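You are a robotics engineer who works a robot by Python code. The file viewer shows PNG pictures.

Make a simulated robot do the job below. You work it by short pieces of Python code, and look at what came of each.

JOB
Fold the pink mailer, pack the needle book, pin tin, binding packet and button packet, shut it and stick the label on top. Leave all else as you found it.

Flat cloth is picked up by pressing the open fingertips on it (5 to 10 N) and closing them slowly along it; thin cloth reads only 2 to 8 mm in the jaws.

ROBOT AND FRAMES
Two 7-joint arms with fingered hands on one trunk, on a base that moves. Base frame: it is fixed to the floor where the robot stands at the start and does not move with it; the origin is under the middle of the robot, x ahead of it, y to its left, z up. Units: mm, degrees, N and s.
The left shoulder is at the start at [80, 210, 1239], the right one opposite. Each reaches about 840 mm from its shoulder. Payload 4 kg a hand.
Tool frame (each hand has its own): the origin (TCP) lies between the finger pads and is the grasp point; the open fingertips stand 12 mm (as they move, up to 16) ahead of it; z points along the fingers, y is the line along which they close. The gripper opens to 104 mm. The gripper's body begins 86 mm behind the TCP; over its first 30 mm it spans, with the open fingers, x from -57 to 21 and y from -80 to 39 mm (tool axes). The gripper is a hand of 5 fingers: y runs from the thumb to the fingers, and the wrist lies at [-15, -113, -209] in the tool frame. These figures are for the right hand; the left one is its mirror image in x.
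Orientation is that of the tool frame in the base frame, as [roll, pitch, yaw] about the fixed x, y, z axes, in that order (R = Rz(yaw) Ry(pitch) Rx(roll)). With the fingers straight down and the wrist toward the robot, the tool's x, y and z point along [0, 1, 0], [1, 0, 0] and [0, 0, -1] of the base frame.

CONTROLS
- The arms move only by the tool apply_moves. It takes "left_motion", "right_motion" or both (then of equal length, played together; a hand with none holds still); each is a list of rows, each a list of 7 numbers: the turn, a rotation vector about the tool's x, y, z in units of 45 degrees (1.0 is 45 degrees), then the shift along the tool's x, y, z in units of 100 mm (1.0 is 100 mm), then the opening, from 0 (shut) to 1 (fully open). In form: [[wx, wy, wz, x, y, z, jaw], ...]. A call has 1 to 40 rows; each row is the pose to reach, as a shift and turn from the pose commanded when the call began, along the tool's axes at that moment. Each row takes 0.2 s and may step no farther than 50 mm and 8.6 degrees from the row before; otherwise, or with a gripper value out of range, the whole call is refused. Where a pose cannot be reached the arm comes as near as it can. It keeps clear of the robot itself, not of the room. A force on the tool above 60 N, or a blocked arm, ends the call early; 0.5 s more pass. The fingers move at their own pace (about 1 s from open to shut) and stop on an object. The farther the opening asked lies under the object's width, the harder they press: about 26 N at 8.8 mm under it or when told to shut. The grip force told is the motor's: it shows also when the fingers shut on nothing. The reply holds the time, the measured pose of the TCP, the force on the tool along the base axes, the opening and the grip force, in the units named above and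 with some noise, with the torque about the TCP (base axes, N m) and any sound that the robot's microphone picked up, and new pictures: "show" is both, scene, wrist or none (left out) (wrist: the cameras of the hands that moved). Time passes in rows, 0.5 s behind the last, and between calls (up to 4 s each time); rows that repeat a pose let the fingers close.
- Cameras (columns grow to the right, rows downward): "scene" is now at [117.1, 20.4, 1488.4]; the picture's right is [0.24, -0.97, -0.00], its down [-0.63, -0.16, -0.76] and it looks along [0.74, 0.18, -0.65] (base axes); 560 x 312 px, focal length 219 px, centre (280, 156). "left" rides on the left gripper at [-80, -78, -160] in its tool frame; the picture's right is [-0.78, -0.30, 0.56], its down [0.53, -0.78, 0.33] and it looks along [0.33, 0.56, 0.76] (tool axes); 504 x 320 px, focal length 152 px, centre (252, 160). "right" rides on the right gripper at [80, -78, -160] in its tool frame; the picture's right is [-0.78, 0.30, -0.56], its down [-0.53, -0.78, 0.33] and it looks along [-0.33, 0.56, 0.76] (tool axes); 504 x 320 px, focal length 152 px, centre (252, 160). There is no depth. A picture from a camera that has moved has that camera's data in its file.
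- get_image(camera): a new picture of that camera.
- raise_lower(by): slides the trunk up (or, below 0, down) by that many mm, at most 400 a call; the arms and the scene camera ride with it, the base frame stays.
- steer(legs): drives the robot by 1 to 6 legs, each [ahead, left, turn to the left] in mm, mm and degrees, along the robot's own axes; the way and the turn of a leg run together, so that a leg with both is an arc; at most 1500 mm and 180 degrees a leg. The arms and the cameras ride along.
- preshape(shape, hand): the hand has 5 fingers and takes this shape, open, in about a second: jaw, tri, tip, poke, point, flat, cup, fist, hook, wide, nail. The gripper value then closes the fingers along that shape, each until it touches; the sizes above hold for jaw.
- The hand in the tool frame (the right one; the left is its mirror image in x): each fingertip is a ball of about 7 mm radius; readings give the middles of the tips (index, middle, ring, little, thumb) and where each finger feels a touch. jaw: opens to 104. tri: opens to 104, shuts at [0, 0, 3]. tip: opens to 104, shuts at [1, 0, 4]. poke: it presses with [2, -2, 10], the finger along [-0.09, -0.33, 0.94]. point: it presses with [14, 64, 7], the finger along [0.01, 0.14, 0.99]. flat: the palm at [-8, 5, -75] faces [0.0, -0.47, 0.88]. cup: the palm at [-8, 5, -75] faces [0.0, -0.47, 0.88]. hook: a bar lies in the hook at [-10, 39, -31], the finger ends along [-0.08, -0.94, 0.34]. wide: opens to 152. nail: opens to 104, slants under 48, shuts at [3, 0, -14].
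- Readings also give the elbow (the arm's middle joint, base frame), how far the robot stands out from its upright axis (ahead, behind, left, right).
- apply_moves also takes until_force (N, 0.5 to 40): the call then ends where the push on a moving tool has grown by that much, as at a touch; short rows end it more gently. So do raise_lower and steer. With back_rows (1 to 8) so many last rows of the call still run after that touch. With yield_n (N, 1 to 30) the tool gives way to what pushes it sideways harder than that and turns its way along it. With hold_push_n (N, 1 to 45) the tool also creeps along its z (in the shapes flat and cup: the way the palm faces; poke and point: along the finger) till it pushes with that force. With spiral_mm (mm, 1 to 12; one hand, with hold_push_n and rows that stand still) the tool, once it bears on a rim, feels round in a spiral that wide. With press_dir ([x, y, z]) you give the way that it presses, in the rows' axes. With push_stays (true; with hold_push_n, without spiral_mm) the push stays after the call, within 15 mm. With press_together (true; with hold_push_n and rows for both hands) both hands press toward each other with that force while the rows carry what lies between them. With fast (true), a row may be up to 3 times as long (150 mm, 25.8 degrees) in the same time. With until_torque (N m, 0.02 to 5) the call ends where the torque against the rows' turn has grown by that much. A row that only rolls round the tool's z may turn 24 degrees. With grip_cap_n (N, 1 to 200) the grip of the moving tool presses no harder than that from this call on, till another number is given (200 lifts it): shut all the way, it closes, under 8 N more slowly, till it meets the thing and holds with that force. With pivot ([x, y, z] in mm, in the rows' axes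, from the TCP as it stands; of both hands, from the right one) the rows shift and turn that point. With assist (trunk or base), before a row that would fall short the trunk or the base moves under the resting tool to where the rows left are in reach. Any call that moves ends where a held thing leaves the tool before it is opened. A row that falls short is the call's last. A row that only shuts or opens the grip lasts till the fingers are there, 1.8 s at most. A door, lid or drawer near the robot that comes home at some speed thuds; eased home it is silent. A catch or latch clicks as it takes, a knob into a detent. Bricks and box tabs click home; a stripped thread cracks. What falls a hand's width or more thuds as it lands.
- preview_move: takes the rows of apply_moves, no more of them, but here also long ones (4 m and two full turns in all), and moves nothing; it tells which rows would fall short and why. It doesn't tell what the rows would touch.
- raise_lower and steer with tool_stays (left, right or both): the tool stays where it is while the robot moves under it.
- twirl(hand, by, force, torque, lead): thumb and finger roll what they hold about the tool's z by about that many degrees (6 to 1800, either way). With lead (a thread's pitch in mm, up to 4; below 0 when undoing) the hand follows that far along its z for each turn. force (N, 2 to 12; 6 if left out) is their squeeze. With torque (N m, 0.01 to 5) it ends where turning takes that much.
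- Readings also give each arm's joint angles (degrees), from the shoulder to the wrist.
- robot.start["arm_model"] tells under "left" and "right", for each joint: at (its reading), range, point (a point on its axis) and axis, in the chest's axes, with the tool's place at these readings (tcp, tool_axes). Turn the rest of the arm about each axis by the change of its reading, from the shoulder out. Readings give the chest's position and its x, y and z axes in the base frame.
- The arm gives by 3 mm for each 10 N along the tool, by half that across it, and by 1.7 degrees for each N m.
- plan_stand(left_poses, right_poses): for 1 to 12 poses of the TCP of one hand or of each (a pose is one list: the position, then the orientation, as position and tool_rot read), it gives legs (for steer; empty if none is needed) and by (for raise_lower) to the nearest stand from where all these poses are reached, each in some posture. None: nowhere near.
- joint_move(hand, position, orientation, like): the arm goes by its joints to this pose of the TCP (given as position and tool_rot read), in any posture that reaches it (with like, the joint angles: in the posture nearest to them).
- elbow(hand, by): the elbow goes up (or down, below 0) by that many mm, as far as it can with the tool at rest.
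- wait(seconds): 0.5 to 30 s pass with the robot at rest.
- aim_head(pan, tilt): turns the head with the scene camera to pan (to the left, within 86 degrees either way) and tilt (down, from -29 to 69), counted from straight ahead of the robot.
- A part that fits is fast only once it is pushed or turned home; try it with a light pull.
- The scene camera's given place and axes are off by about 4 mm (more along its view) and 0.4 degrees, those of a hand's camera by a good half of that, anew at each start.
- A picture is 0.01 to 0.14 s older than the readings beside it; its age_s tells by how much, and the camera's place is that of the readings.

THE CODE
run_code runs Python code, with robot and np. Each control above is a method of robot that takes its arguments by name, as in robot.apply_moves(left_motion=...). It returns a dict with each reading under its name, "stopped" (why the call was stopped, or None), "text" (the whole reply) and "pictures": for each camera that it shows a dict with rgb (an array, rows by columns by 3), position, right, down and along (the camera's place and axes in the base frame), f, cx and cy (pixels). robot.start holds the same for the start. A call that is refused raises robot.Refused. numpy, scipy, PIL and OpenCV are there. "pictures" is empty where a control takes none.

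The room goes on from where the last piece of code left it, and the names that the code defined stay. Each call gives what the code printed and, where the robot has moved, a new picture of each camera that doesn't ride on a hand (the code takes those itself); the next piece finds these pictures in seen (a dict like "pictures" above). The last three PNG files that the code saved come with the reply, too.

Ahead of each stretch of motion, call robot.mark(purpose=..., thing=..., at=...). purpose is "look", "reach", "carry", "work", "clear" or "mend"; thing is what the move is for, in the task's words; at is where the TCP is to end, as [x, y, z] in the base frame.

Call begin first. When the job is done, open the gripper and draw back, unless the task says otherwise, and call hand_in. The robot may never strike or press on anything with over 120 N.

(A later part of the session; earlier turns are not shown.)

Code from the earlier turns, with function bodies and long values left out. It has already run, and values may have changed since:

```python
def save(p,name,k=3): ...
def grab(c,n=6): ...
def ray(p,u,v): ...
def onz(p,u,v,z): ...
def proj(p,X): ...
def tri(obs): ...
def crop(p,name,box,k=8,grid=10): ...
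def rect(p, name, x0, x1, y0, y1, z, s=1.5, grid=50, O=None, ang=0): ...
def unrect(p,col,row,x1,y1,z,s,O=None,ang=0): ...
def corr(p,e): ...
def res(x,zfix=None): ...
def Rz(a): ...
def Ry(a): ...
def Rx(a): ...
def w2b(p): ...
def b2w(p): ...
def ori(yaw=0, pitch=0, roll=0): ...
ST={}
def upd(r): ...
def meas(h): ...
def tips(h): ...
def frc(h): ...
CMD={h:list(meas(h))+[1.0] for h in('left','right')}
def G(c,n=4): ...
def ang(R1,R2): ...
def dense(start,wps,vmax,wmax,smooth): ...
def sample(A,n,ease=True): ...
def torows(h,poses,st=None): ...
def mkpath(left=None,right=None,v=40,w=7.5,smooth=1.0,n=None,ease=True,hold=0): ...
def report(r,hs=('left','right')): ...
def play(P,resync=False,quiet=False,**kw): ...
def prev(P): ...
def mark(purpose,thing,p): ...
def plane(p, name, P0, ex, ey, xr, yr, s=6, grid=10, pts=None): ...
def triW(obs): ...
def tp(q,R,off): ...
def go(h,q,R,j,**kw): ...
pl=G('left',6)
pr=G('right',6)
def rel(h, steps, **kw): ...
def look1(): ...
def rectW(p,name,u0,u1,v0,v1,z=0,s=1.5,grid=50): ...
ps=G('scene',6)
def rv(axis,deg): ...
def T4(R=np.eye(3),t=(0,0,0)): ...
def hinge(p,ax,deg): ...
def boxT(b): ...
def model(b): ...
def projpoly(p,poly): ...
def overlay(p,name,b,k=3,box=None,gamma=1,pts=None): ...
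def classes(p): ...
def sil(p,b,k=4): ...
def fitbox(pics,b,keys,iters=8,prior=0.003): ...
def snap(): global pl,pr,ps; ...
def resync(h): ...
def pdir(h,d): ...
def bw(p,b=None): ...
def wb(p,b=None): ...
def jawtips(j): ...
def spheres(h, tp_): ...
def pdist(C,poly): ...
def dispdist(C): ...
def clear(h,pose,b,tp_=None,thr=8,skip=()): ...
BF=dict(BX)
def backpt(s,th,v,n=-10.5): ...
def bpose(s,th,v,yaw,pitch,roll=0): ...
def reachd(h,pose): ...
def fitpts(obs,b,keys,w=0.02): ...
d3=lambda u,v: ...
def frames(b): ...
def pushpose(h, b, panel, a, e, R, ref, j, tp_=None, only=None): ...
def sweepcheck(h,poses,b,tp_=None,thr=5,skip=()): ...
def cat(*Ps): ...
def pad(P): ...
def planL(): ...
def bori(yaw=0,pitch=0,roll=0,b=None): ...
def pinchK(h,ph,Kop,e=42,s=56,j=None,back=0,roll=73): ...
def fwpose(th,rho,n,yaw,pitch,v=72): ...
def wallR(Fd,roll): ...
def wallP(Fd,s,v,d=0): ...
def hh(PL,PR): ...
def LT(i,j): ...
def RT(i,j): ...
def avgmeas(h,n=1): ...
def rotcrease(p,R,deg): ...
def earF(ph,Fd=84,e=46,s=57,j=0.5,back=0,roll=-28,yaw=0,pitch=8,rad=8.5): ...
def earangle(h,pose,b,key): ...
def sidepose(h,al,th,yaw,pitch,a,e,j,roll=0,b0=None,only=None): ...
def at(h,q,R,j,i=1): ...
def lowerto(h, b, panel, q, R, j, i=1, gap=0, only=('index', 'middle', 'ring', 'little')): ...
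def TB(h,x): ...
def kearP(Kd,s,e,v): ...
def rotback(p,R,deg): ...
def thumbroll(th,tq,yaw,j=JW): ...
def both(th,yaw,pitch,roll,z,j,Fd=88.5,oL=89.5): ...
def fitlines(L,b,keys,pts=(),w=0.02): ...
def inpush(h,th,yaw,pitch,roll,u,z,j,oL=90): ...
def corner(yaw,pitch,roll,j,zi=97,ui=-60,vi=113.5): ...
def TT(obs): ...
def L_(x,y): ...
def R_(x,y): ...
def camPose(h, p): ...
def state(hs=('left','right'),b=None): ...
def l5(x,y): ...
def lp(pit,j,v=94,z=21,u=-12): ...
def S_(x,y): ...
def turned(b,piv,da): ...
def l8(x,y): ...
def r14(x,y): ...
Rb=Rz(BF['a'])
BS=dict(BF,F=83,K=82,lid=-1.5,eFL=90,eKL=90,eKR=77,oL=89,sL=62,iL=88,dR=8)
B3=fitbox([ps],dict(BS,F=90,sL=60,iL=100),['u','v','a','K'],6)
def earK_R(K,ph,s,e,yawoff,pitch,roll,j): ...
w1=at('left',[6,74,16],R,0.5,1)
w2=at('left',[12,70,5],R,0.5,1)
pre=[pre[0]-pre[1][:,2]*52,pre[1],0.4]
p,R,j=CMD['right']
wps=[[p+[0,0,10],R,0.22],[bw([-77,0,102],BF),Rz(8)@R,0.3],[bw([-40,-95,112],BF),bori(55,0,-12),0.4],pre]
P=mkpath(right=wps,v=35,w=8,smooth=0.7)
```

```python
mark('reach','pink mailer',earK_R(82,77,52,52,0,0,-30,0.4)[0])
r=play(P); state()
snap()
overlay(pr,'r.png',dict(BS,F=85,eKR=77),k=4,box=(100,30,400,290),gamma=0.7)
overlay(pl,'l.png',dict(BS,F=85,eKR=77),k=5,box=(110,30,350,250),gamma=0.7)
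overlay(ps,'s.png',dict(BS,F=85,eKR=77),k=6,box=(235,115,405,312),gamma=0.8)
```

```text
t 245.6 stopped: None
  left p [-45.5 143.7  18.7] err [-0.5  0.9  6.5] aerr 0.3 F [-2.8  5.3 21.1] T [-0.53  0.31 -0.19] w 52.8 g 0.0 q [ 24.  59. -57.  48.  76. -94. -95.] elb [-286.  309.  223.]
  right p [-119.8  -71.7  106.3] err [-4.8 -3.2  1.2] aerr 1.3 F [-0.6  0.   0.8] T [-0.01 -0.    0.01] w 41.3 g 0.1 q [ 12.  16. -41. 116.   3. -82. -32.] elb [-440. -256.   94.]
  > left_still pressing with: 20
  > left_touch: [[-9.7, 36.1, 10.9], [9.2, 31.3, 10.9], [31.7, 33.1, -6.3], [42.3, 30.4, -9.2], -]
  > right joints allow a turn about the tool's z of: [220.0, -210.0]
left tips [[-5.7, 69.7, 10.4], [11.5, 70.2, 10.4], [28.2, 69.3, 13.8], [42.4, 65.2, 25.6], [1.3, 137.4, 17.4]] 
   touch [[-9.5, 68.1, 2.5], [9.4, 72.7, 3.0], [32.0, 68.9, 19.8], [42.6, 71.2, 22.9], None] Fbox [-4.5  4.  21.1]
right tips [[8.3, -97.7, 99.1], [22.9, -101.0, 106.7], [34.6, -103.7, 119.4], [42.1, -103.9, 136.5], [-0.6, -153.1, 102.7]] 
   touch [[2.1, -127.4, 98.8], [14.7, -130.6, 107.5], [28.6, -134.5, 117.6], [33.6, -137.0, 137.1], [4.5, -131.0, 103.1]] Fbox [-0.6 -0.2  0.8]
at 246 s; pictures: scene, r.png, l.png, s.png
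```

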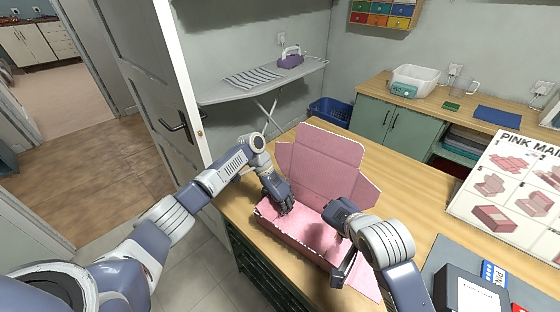

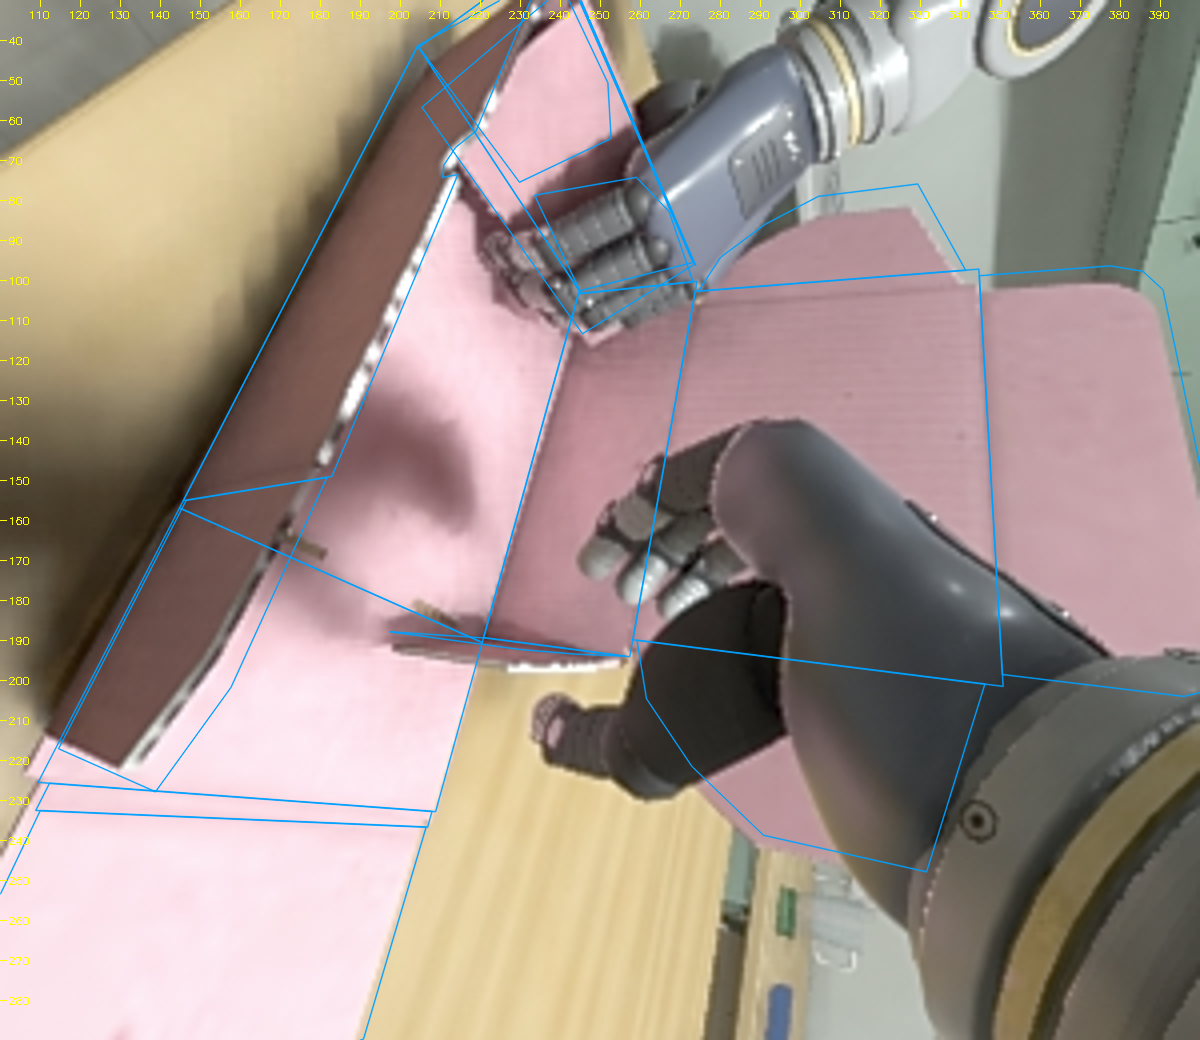

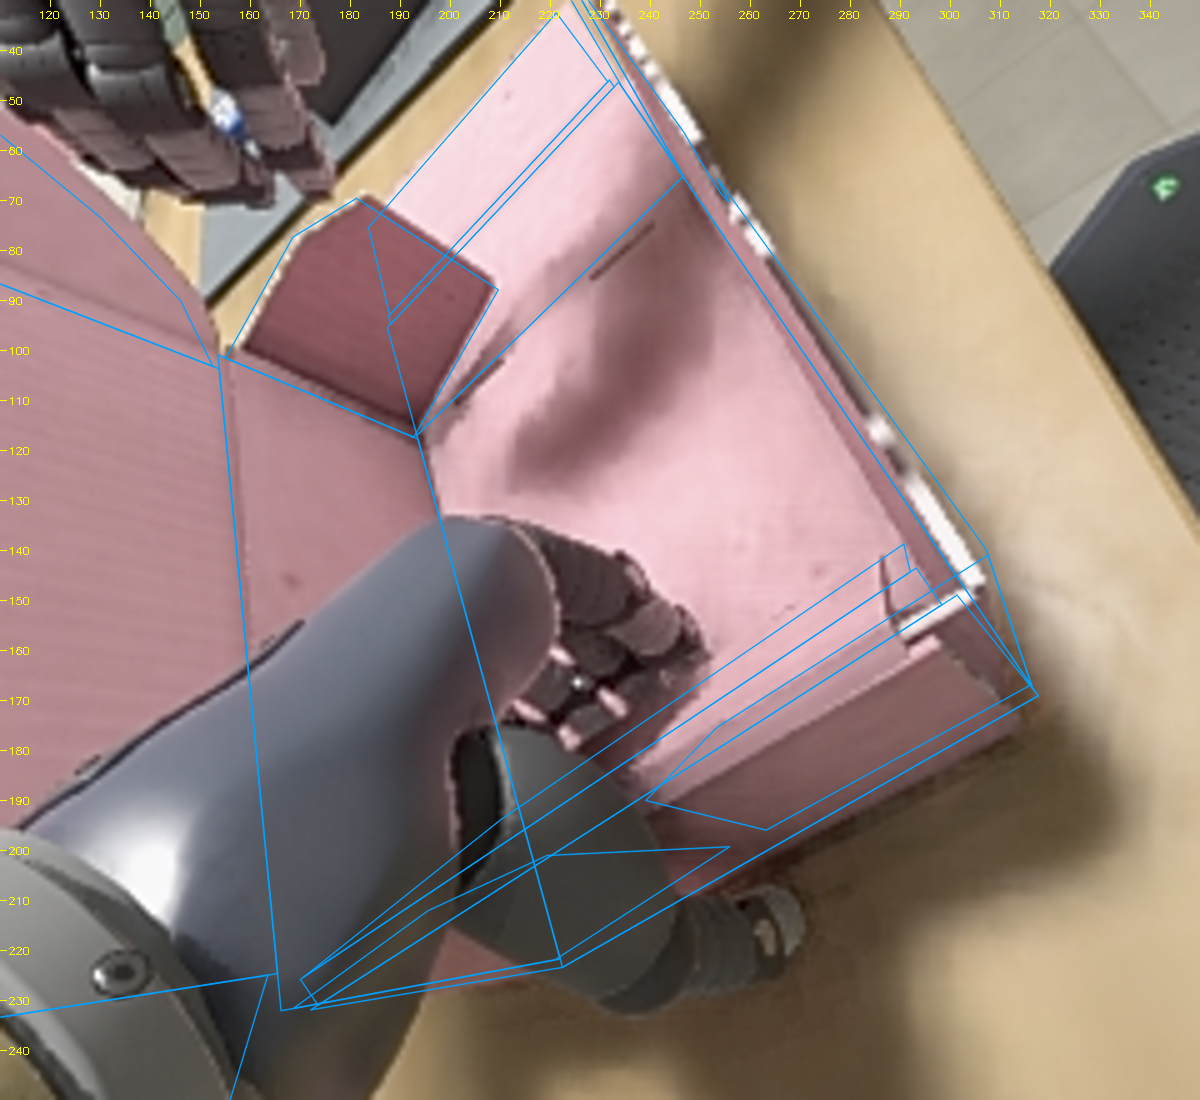

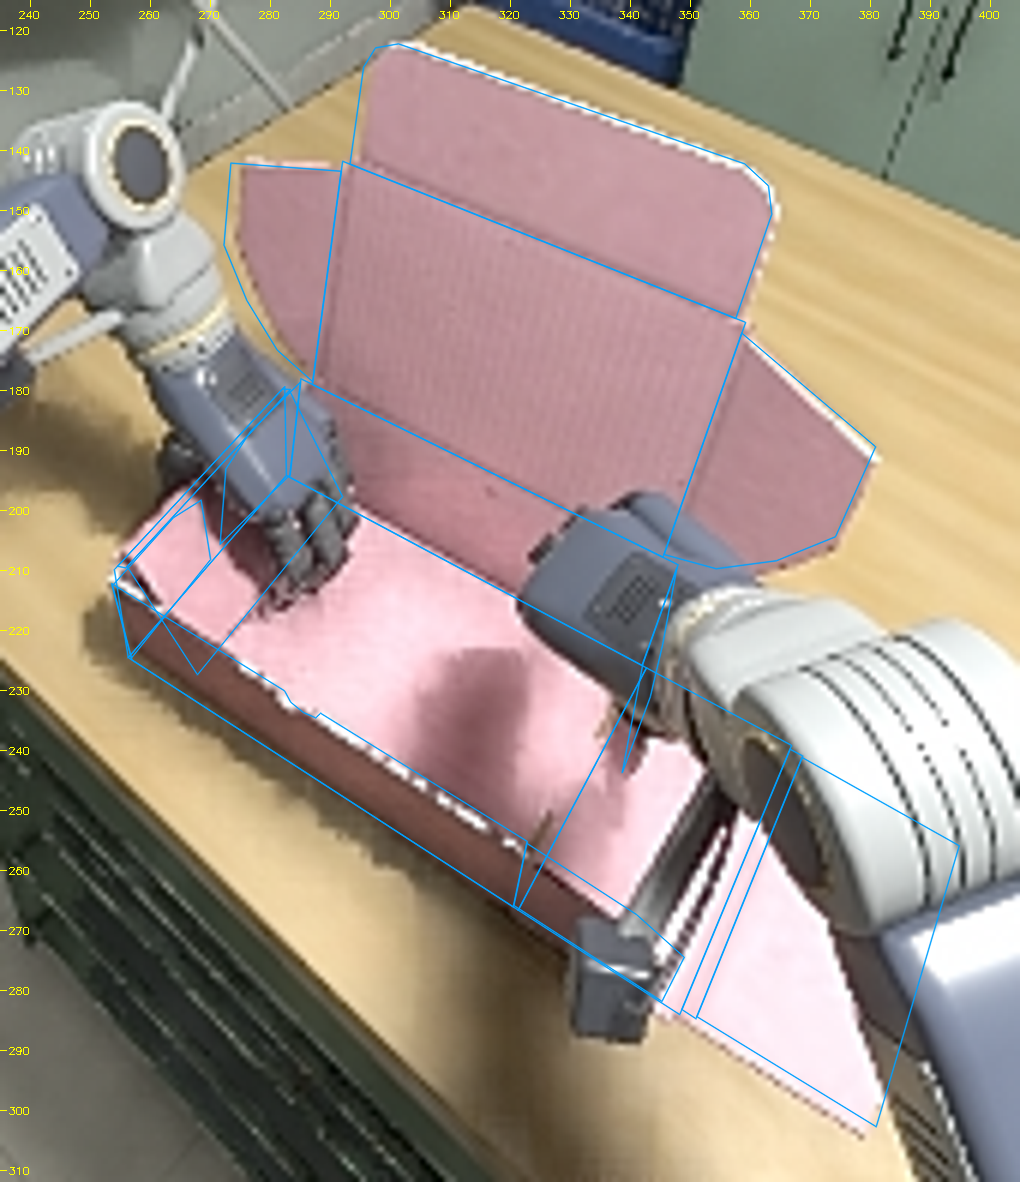

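```python
_upd=upd
def upd(r):
    if 'left_position' in r:
        for h in('left','right'): ST[h+'_touch']=[None]*5
    _upd(r)
p,R=meas('right'); CMD['right']=[p,R,0.4]
x=earK_R(82,75,52,52,0,0,-30,0.3)
P=mkpath(right=[x],v=25,w=6); P['right']+=[[x[0],x[1],0.0]]
mark('reach','pink mailer',x[0])
r=play(P,quiet=True); state(('right',))
rows=[list(rotback(x[0],x[1],d))+[0.0] for d in(3.5,7,9.5)]
mark('work','pink mailer',rows[-1][0])
r=play({'right':rows}); state()
snap()
overlay(pl,'l.png',dict(BS,F=83,K=91,eKR=75),k=5,box=(110,30,350,250),gamma=0.7)
overlay(ps,'s.png',dict(BS,F=83,K=91,eKR=75),k=6,box=(235,115,405,312),gamma=0.8)
```

```text
right tips [[31.1, -122.5, 53.2], [47.8, -118.6, 59.9], [61.1, -115.9, 72.7], [64.6, -129.8, 90.7], [31.6, -135.8, 57.5]] 
   touch [[31.8, -127.1, 53.1], [51.6, -123.6, 58.1], [63.1, -121.7, 72.2], None, [30.9, -132.0, 57.9]] Fbox [-1.5  2.9  0.6]
t 249.3 stopped: None
  left p [-45.  140.5  18.3] err [-0.1 -2.3  6.1] aerr 0.5 F [-0.4  1.6 19.3] T [-0.53  0.29 -0.09] w 52.2 g 0.0 q [ 24.  59. -57.  48.  76. -94. -95.] elb [-285.  310.  223.]
  right p [-101.5  -79.3   52.4] err [0.3 2.2 0.2] aerr 1.1 F [1.6 5.3 1.1] T [0.02 0.04 0.3 ] w 2.6 g 26.2 q [ 15.   4. -42. 110.  -8. -60. -40.] elb [-510. -241.   85.]
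  > left_still pressing with: 20
  > left_touch: [[-10.0, 35.5, 12.0], [9.3, 32.8, 12.0], [31.0, 33.1, -5.9], -, -]
  > right_touch: [[6.0, -1.9, 3.0], [-15.0, 7.7, 10.9], [-28.3, 10.0, 0.6], -, [0.7, -3.9, 0.5]]
  > right joints allow a turn about the tool's z of: [200.0, -220.0]
left tips [[-4.8, 67.0, 9.3], [12.5, 66.8, 9.6], [30.3, 65.5, 13.6], [43.5, 62.7, 24.3], [2.9, 134.6, 16.9]] 
   touch [[-8.3, 66.0, 1.2], [11.0, 68.5, 1.4], [32.7, 66.1, 19.2], None, None] Fbox [-0.9  1.4 19.3]
right tips [[20.6, -121.5, 45.2], [39.5, -118.7, 55.1], [48.2, -117.1, 67.3], [50.2, -128.7, 87.0], [24.3, -133.8, 51.1]] 
   touch [[21.6, -126.8, 44.7], [44.5, -122.8, 52.2], [48.6, -122.1, 68.7], None, [23.5, -129.5, 49.9]] Fbox [-0.3  5.5  1.1]
at 249 s; pictures: scene, l.png, s.png
```

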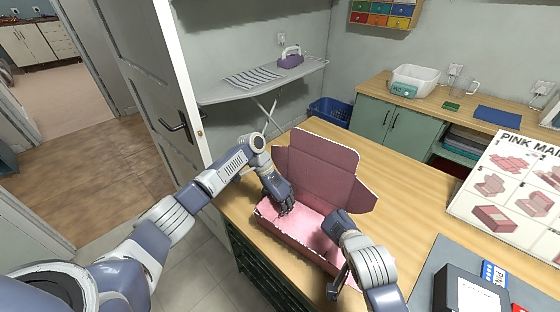

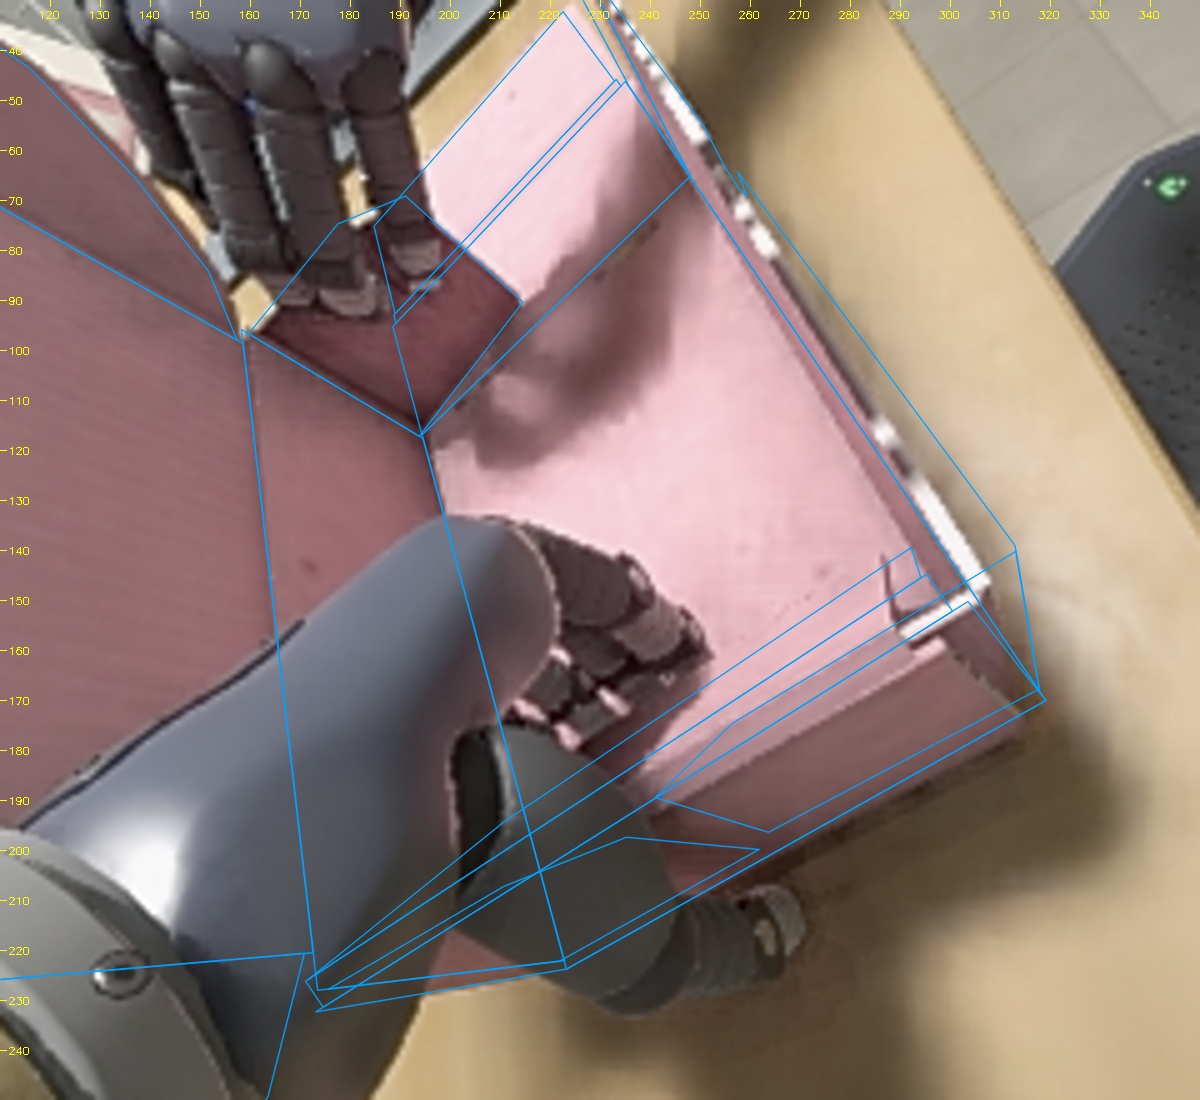

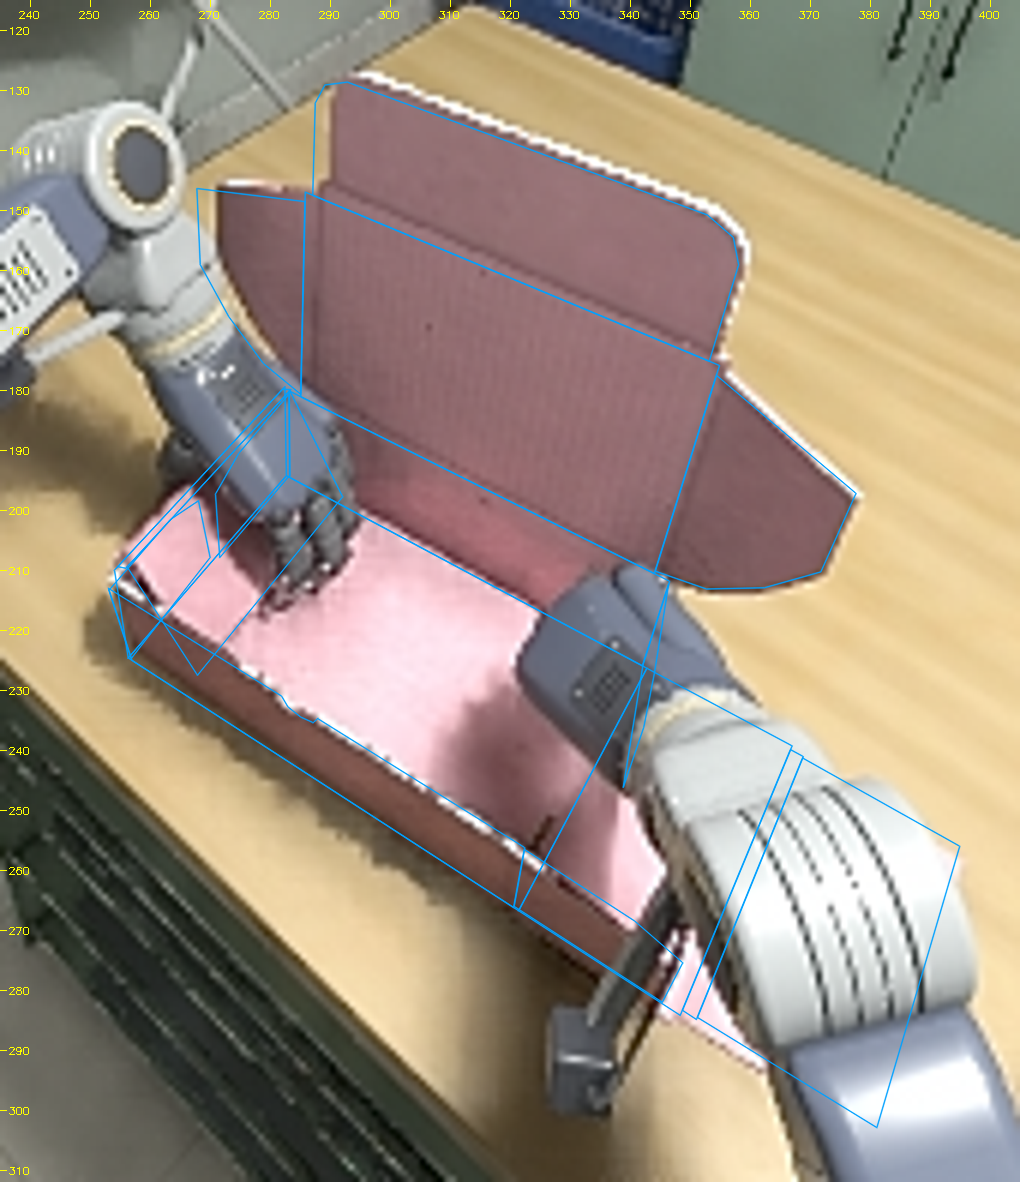

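```python
p,R,j=CMD['right']; pr2=p+Rb@np.array([-1.5,3.5,-5.]); Rr2=Rz(3)@R
p,R=meas('left'); CMD['left']=[p-np.array([0,0,9.5]),R,0.5]
wps=[at('left',[12,70,17],bori(-90,-6),0.5,1),at('left',[13,88,20],bori(-90,-4),0.40,1),at('left',[13,100,20],bori(-90,-2),0.2,1),[bw([3,113.5,24],BF),bori(-90,0),0.0]]
PL=mkpath(left=wps,v=10,w=3,ease=False,smooth=0.4)['left']; PL+=[PL[-1]]*2
PR=[[pr2,Rr2,0]]*len(PL)
print([round(x[2],2) for x in PL]); sweepcheck('left',PL,dict(BS,K=91),thr=8,skip=('iL','oL','eFL','eKL','sL','bottom'))
mark('work','pink mailer',PL[-1][0])
r=play({'left':PL,'right':PR},grip_cap_n=200); state(); print(ST['left_fingertips'])
snap()
overlay(pl,'l.png',None,k=8,box=(170,90,330,240),gamma=0.7)
overlay(pr,'r.png',None,k=3,gamma=0.7)
```

```text
[0.5, 0.49, 0.42, 0.23, 0.0, 0.0, 0.0]
left 7 rows; near: {'indextip>table': (4, 0), 'middletip>table': (4, 0), 'ringtip>table': (7, 0)}
t 251.2 stopped: None
  left p [-38.6 154.8  25. ] err [ 0.8  1.8 -0.5] aerr 1.6 F [ 0.6 -1.7 -0.4] T [ 0.11  0.03 -0.09] w 38.4 g 26.2 q [ 24.  60. -54.  44.  79. -96. -99.] elb [-283.  314.  225.]
  right p [-100.7  -74.6   50.9] err [1.2 3.  3.7] aerr 1.0 F [0.9 3.3 8.3] T [-0.05 -0.04  0.24] w 2.3 g 25.7 q [ 15.   2. -41. 110.  -5. -58. -44.] elb [-512. -238.   86.]
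  > left_mean force: [1.97, -2.17, -0.73]
  > left_touch: [[-5.6, 31.5, -3.9], [11.2, 31.1, 3.2], [28.3, 33.9, -4.0], [43.4, 31.8, -10.6], [0.5, -10.4, 2.9]]
  > right_mean force: [-1.53, 4.05, 7.64]
  > right_touch: [[5.3, -2.0, 2.1], [-15.3, 5.8, 10.6], [-28.7, 8.0, 0.9], -, [0.6, -4.5, 0.9]]
  > left joints allow a turn about the tool's z of: [50.0, -270.0]
  > right joints allow a turn about the tool's z of: [200.0, -220.0]
left tips [[-2.2, 79.8, 18.1], [14.4, 83.9, 18.5], [31.0, 77.7, 21.3], [45.8, 79.9, 35.8], [3.3, 133.7, 20.7]] 
   touch [[-2.3, 83.9, 26.5], [14.5, 84.6, 19.4], [31.6, 81.6, 26.5], [46.7, 83.6, 33.1], [3.6, 126.0, 20.9]] Fbox [ 1.2 -1.4 -0.4]
right tips [[20.9, -119.3, 44.3], [36.9, -114.0, 54.8], [46.2, -112.8, 68.7], [48.9, -123.2, 85.9], [25.0, -129.5, 48.0]] 
   touch [[20.8, -122.4, 44.3], [43.1, -119.2, 51.3], [47.4, -118.6, 67.4], None, [23.1, -125.6, 48.1]] Fbox [-0.3  3.4  8.3]
[[-5.5, 35.8, 4.4], [11.1, 31.8, 4.1], [27.7, 38.0, 1.0], [42.5, 35.4, -13.4], [0.2, -18.1, 3.3]]
at 252 s; pictures: scene, l.png, r.png
```

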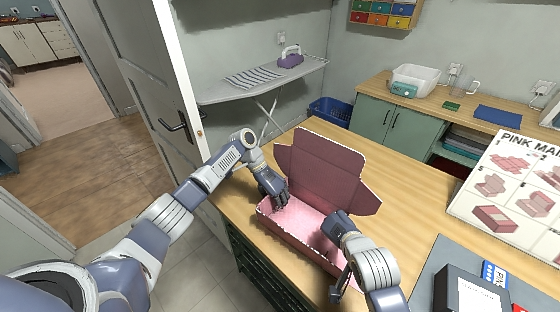

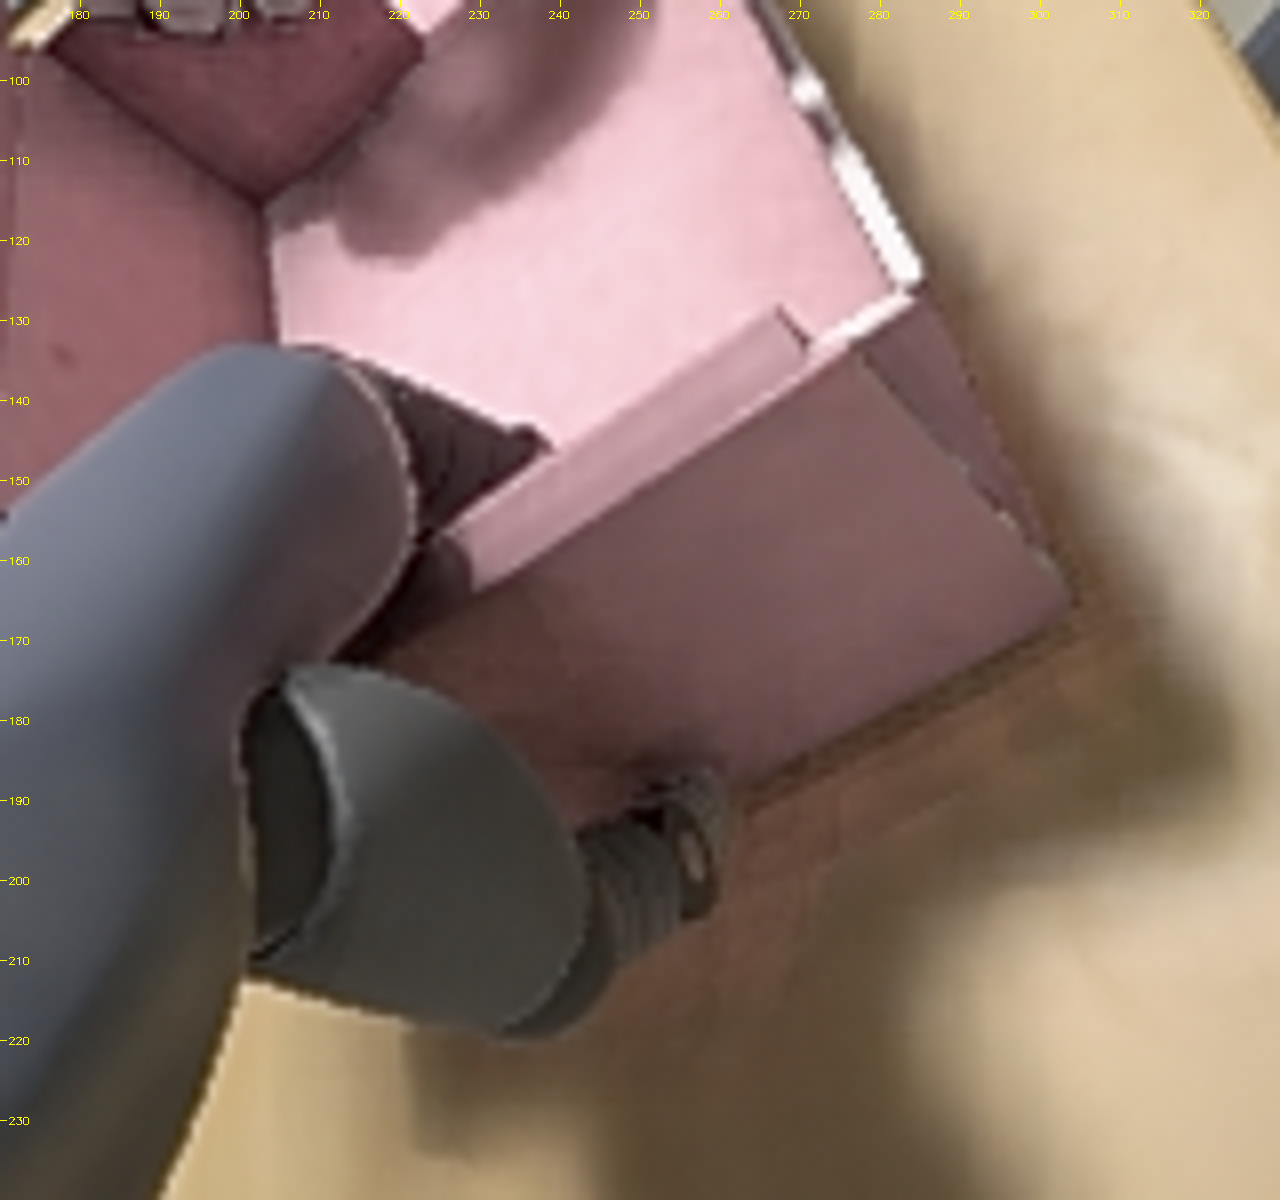

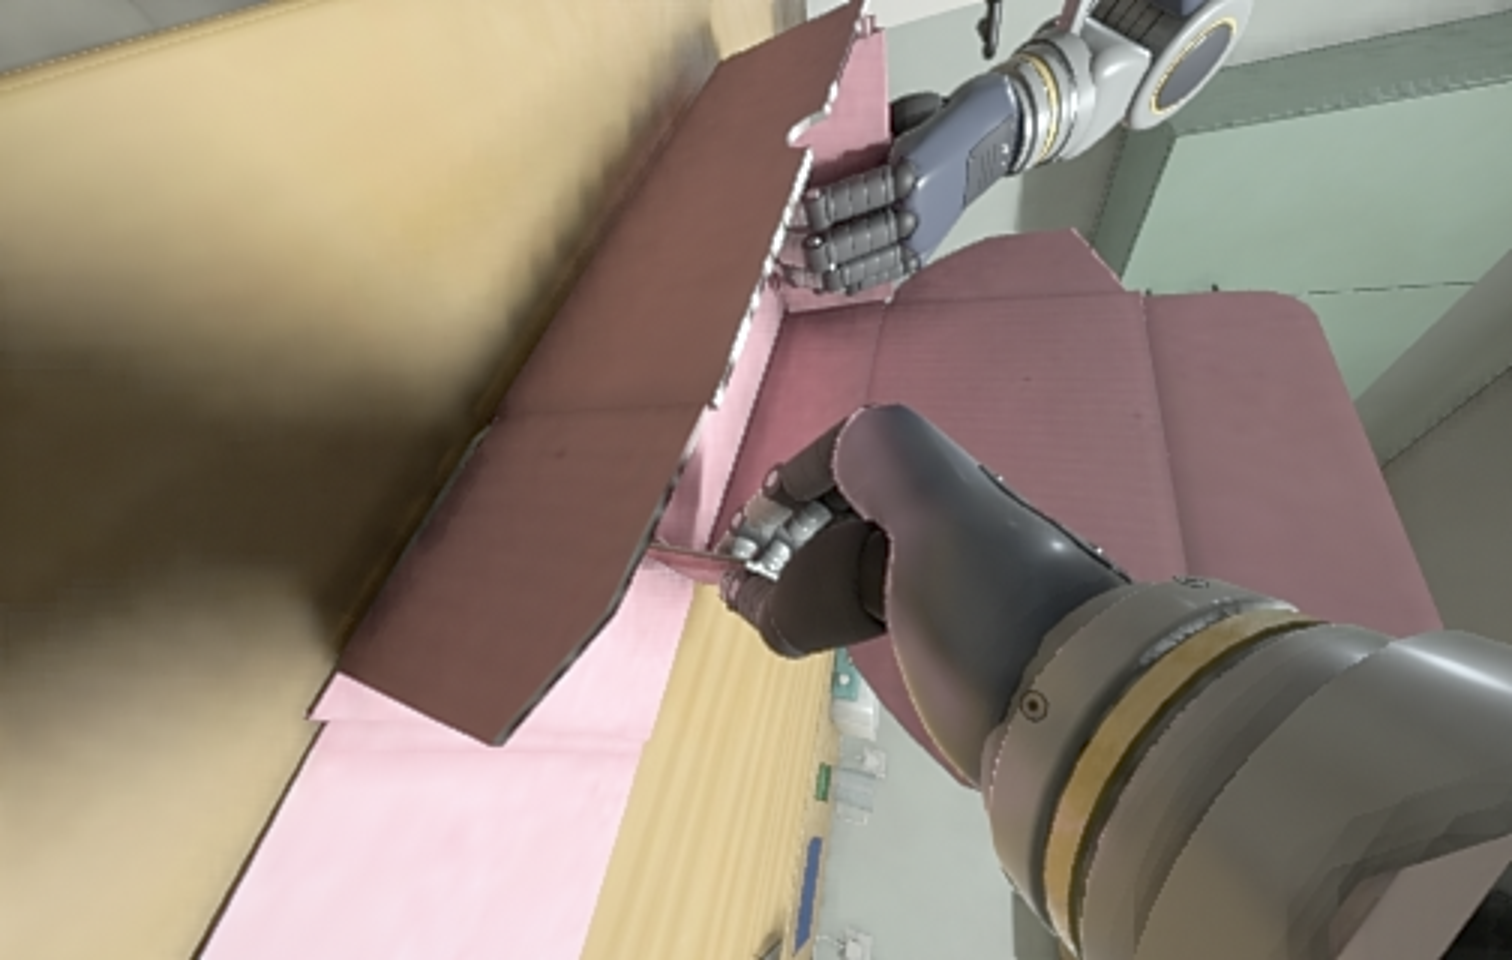

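```python
def r3(x,y): return (x/3,y/3)
obs=[(pl,'front',2,l8(912,280)),(pl,'oL',0,l8(1075,605)),(pl,'bottom',1,l8(262,208)),(pl,'back',1,l8(48,45)),(pl,'eKR',4,l8(425,48)),
     (pr,'eFR',4,r3(336,670)),(pr,'eFR',3,r3(497,745)),(pr,'eFR',2,r3(612,615)),(pr,'front',0,r3(493,422)),(pr,'front',1,r3(720,60)),(pr,'oR',3,r3(306,718)),(pr,'dL',2,r3(1073,230)),(pr,'lid',2,r3(1145,293))]
B3=fitpts(obs,dict(BS,K=90,F=83,eKR=70),['u','v','a','F','K','lid','eKR','eFR'])
state(b=B3)
overlay(pr,'r.png',B3,k=4,box=(90,0,400,290),gamma=0.7)
overlay(ps,'s.png',B3,k=6,box=(235,115,405,312),gamma=0.8)
overlay(pl,'l.png',B3,k=5,box=(110,30,350,250),gamma=0.7)
```

```text
{'u': -76.0, 'v': 40.5, 'a': -22.8, 'F': 80.7, 'K': 92.0, 'lid': -5.1, 'eKR': 82.2, 'eFR': -0.8} res [ 7.4  7.3 -0.1  1.8 -0.2  0.4 -3.7 -0.4  0.8 -0.4 -1.2  3.2  1.3  0.8
 -0.2 -1.2 -0.3 -2.2 -5.7  1.9  0.5  1.2 -6.  -0.5 -9.8 -0.5]
left tips [[-13.5, 83.9, 18.1], [2.8, 88.8, 18.5], [19.7, 83.3, 21.3], [34.5, 86.3, 35.8], [-10.6, 138.0, 20.7]] 
   touch [[-13.8, 88.0, 26.5], [2.9, 89.4, 19.4], [20.2, 87.3, 26.5], [35.2, 90.0, 33.1], [-9.9, 130.3, 20.9]] Fbox [ 1.2 -1.3 -0.4]
right tips [[18.8, -113.9, 44.3], [34.6, -107.8, 54.8], [43.8, -106.2, 68.7], [47.0, -116.5, 85.9], [23.4, -123.9, 48.0]] 
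   touch [[18.9, -117.0, 44.3], [41.0, -112.7, 51.3], [45.3, -111.9, 67.4], None, [21.3, -120.1, 48.1]] Fbox [-0.5  3.4  8.3]
at 252 s; pictures: r.png, s.png, l.png
```

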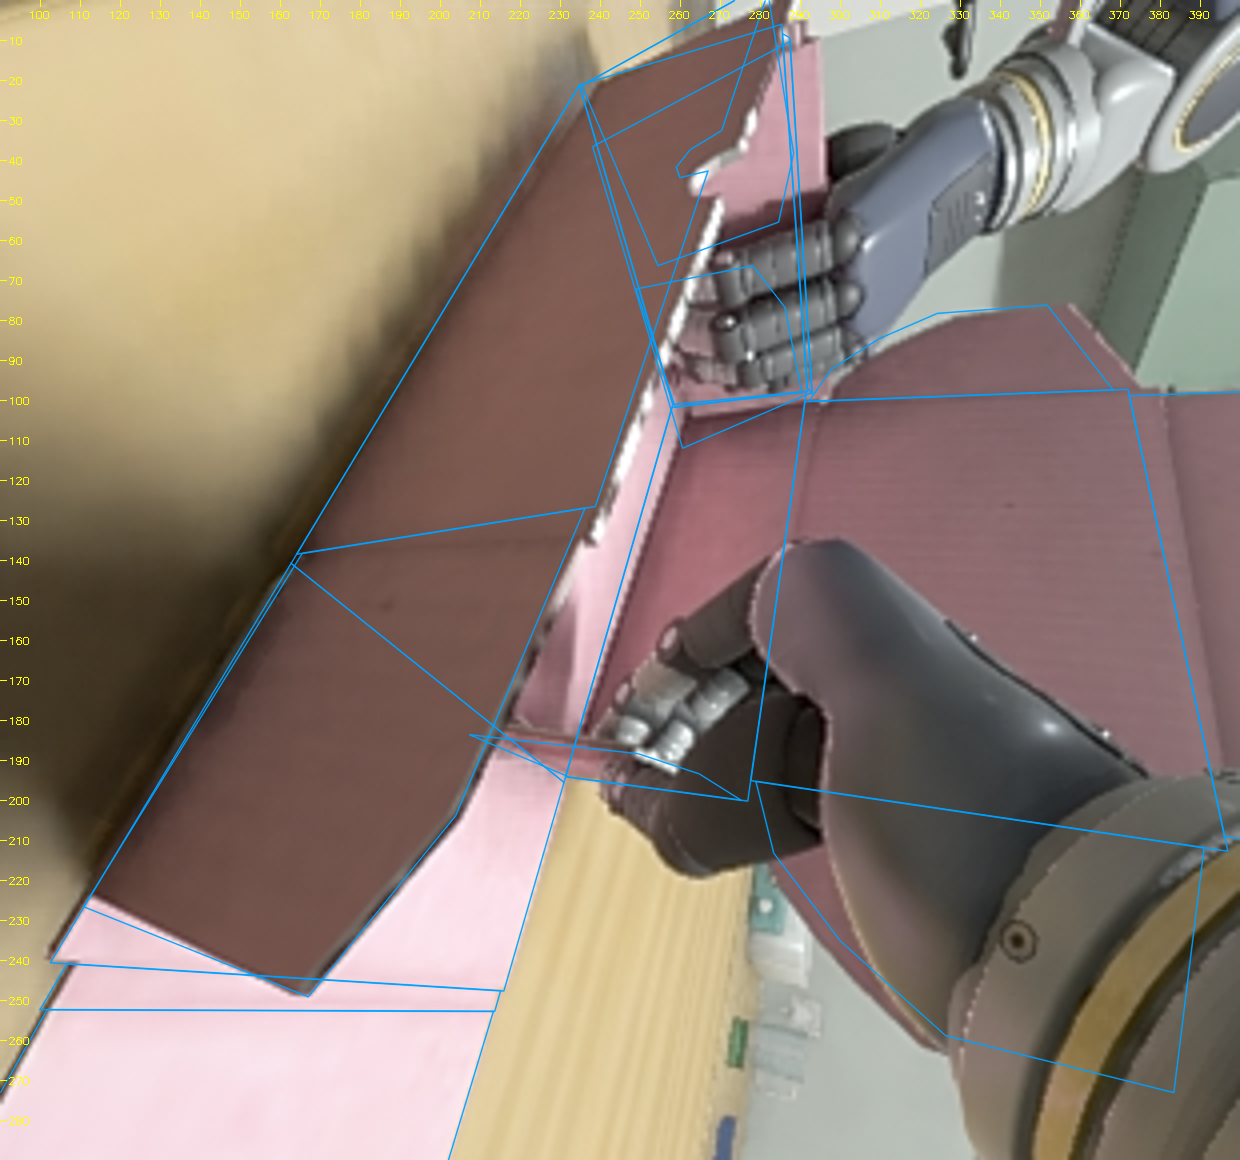

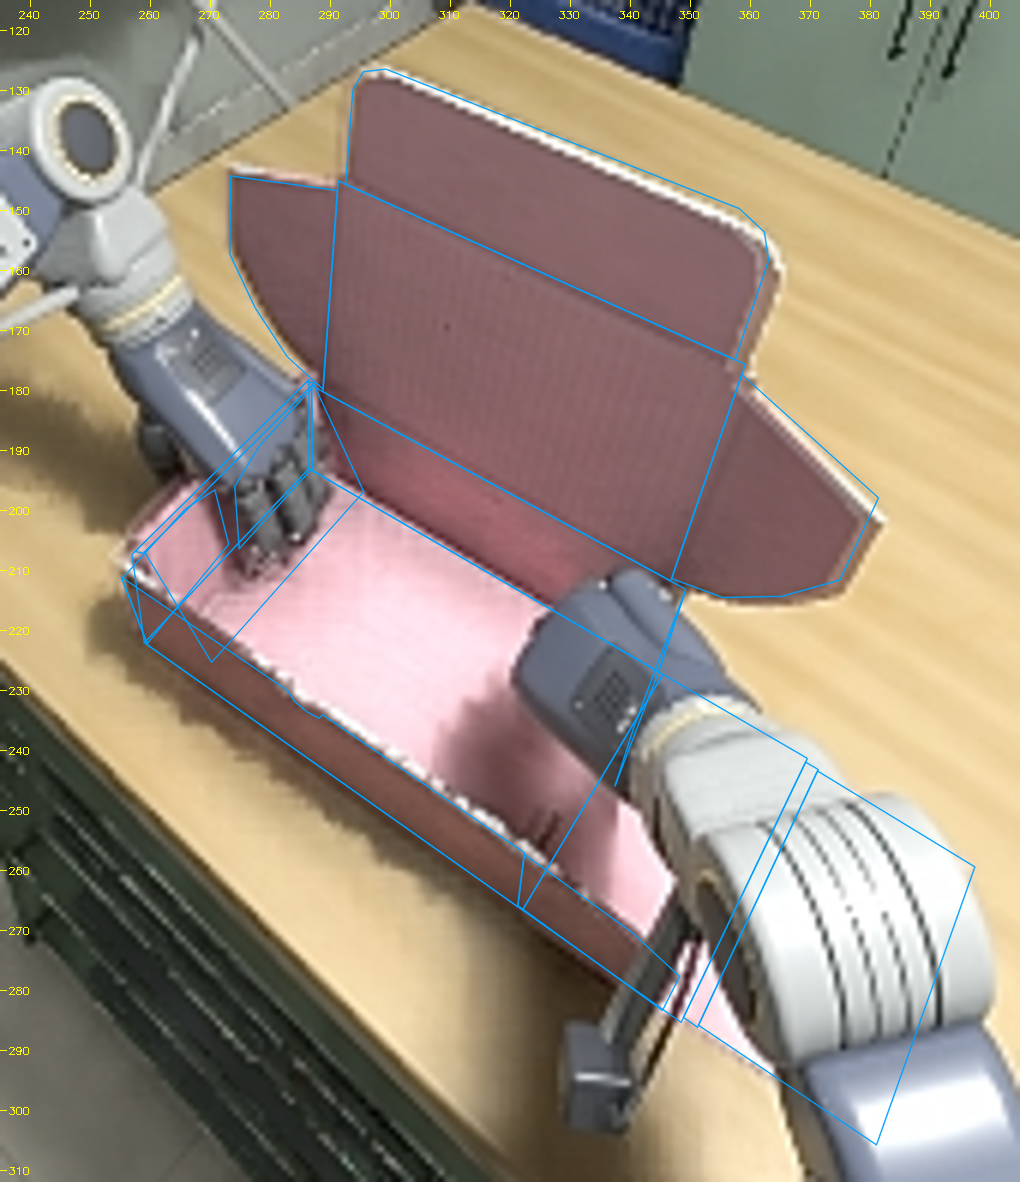

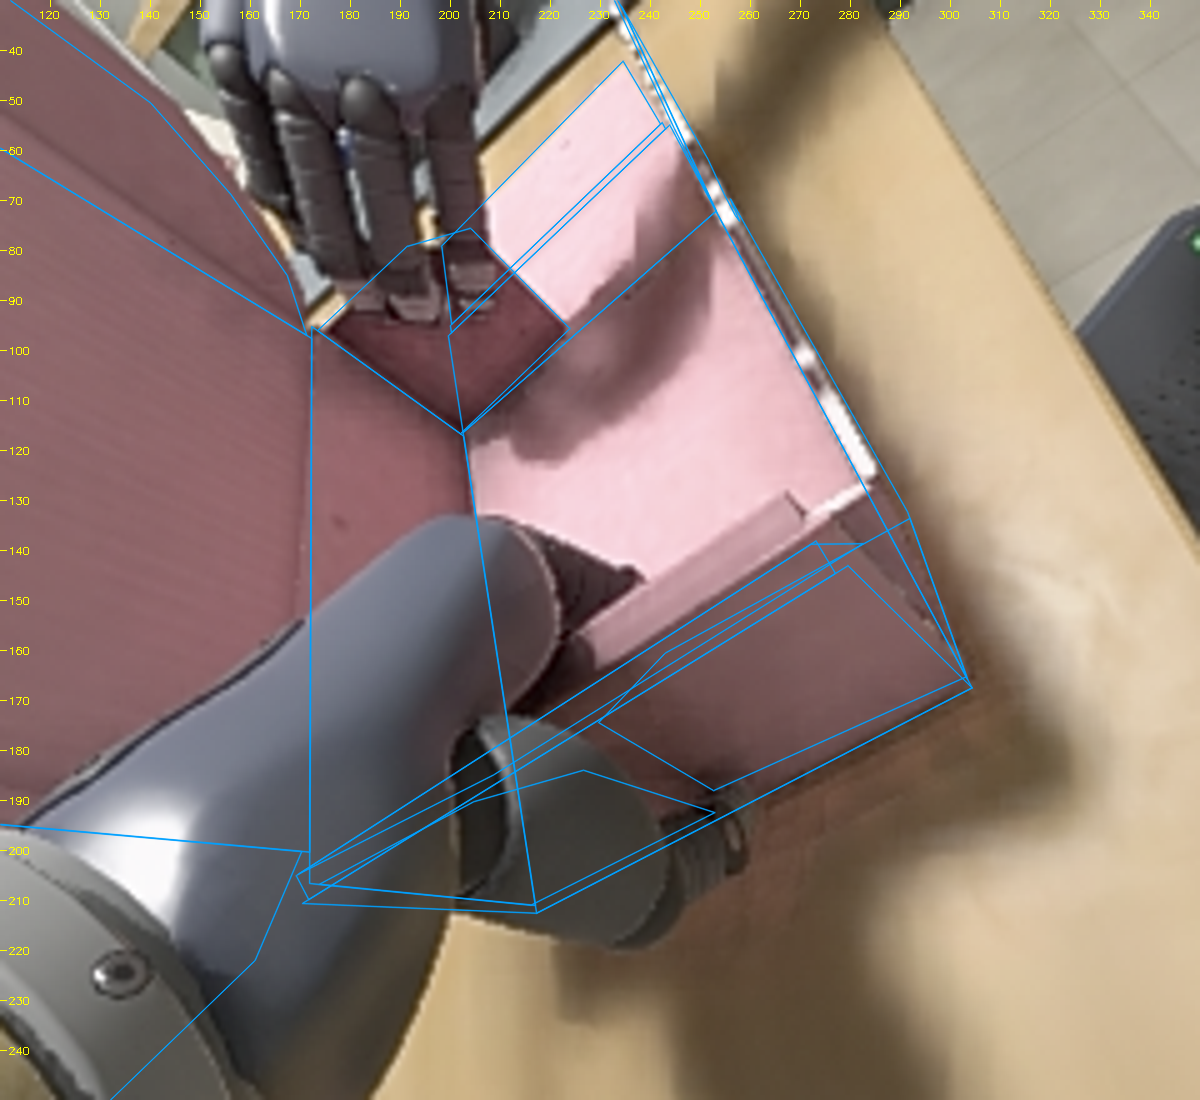

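```python
obs+=[(pl,'oL',3,l8(860,348)),(pl,'sL',3,l8(780,308))]
B3=fitpts(obs,dict(BS,K=90,F=83,eKR=70),['u','v','a','z','rx','F','K','lid','eKR','eFR','oL'])
state(b=B3)
overlay(pr,'r.png',B3,k=4,box=(90,0,400,290),gamma=0.7)
overlay(pl,'l.png',B3,k=5,box=(110,30,350,250),gamma=0.7)
```

```text
{'u': -75.9, 'v': 42.6, 'a': -22.5, 'z': 6.3, 'rx': 2.3, 'F': 82.3, 'K': 91.8, 'lid': -4.1, 'eKR': 80.4, 'eFR': -0.3, 'oL': 90.8} res [ 1.5  0.9 -0.7  0.2 -0.1  1.1 -3.9 -0.6  0.6 -0.4 -0.6 -0.   0.7  1.3
 -0.8  2.1  0.7 -3.8 -0.3 -1.2  0.  -2.8  1.2 -0.9 -2.7  0.3 -3.2  0.2
  0.3  0.2]
left tips [[-12.4, 82.5, 10.0], [4.0, 87.2, 10.2], [20.8, 81.8, 13.3], [35.6, 85.3, 27.6], [-9.2, 136.6, 10.5]] 
   touch [[-12.7, 86.9, 18.3], [4.0, 88.0, 11.1], [21.3, 86.0, 18.2], [36.3, 88.9, 24.7], [-8.5, 128.9, 10.9]] Fbox [ 1.2 -1.3 -0.4]
right tips [[18.9, -114.3, 44.1], [34.7, -107.9, 54.4], [43.9, -105.8, 68.2], [47.0, -115.3, 85.8], [23.4, -124.1, 48.3]] 
   touch [[18.9, -117.4, 44.3], [41.1, -113.0, 51.1], [45.3, -111.6, 67.2], None, [21.3, -120.4, 48.2]] Fbox [-0.5  3.4  8.3]
at 252 s; pictures: r.png, l.png
```

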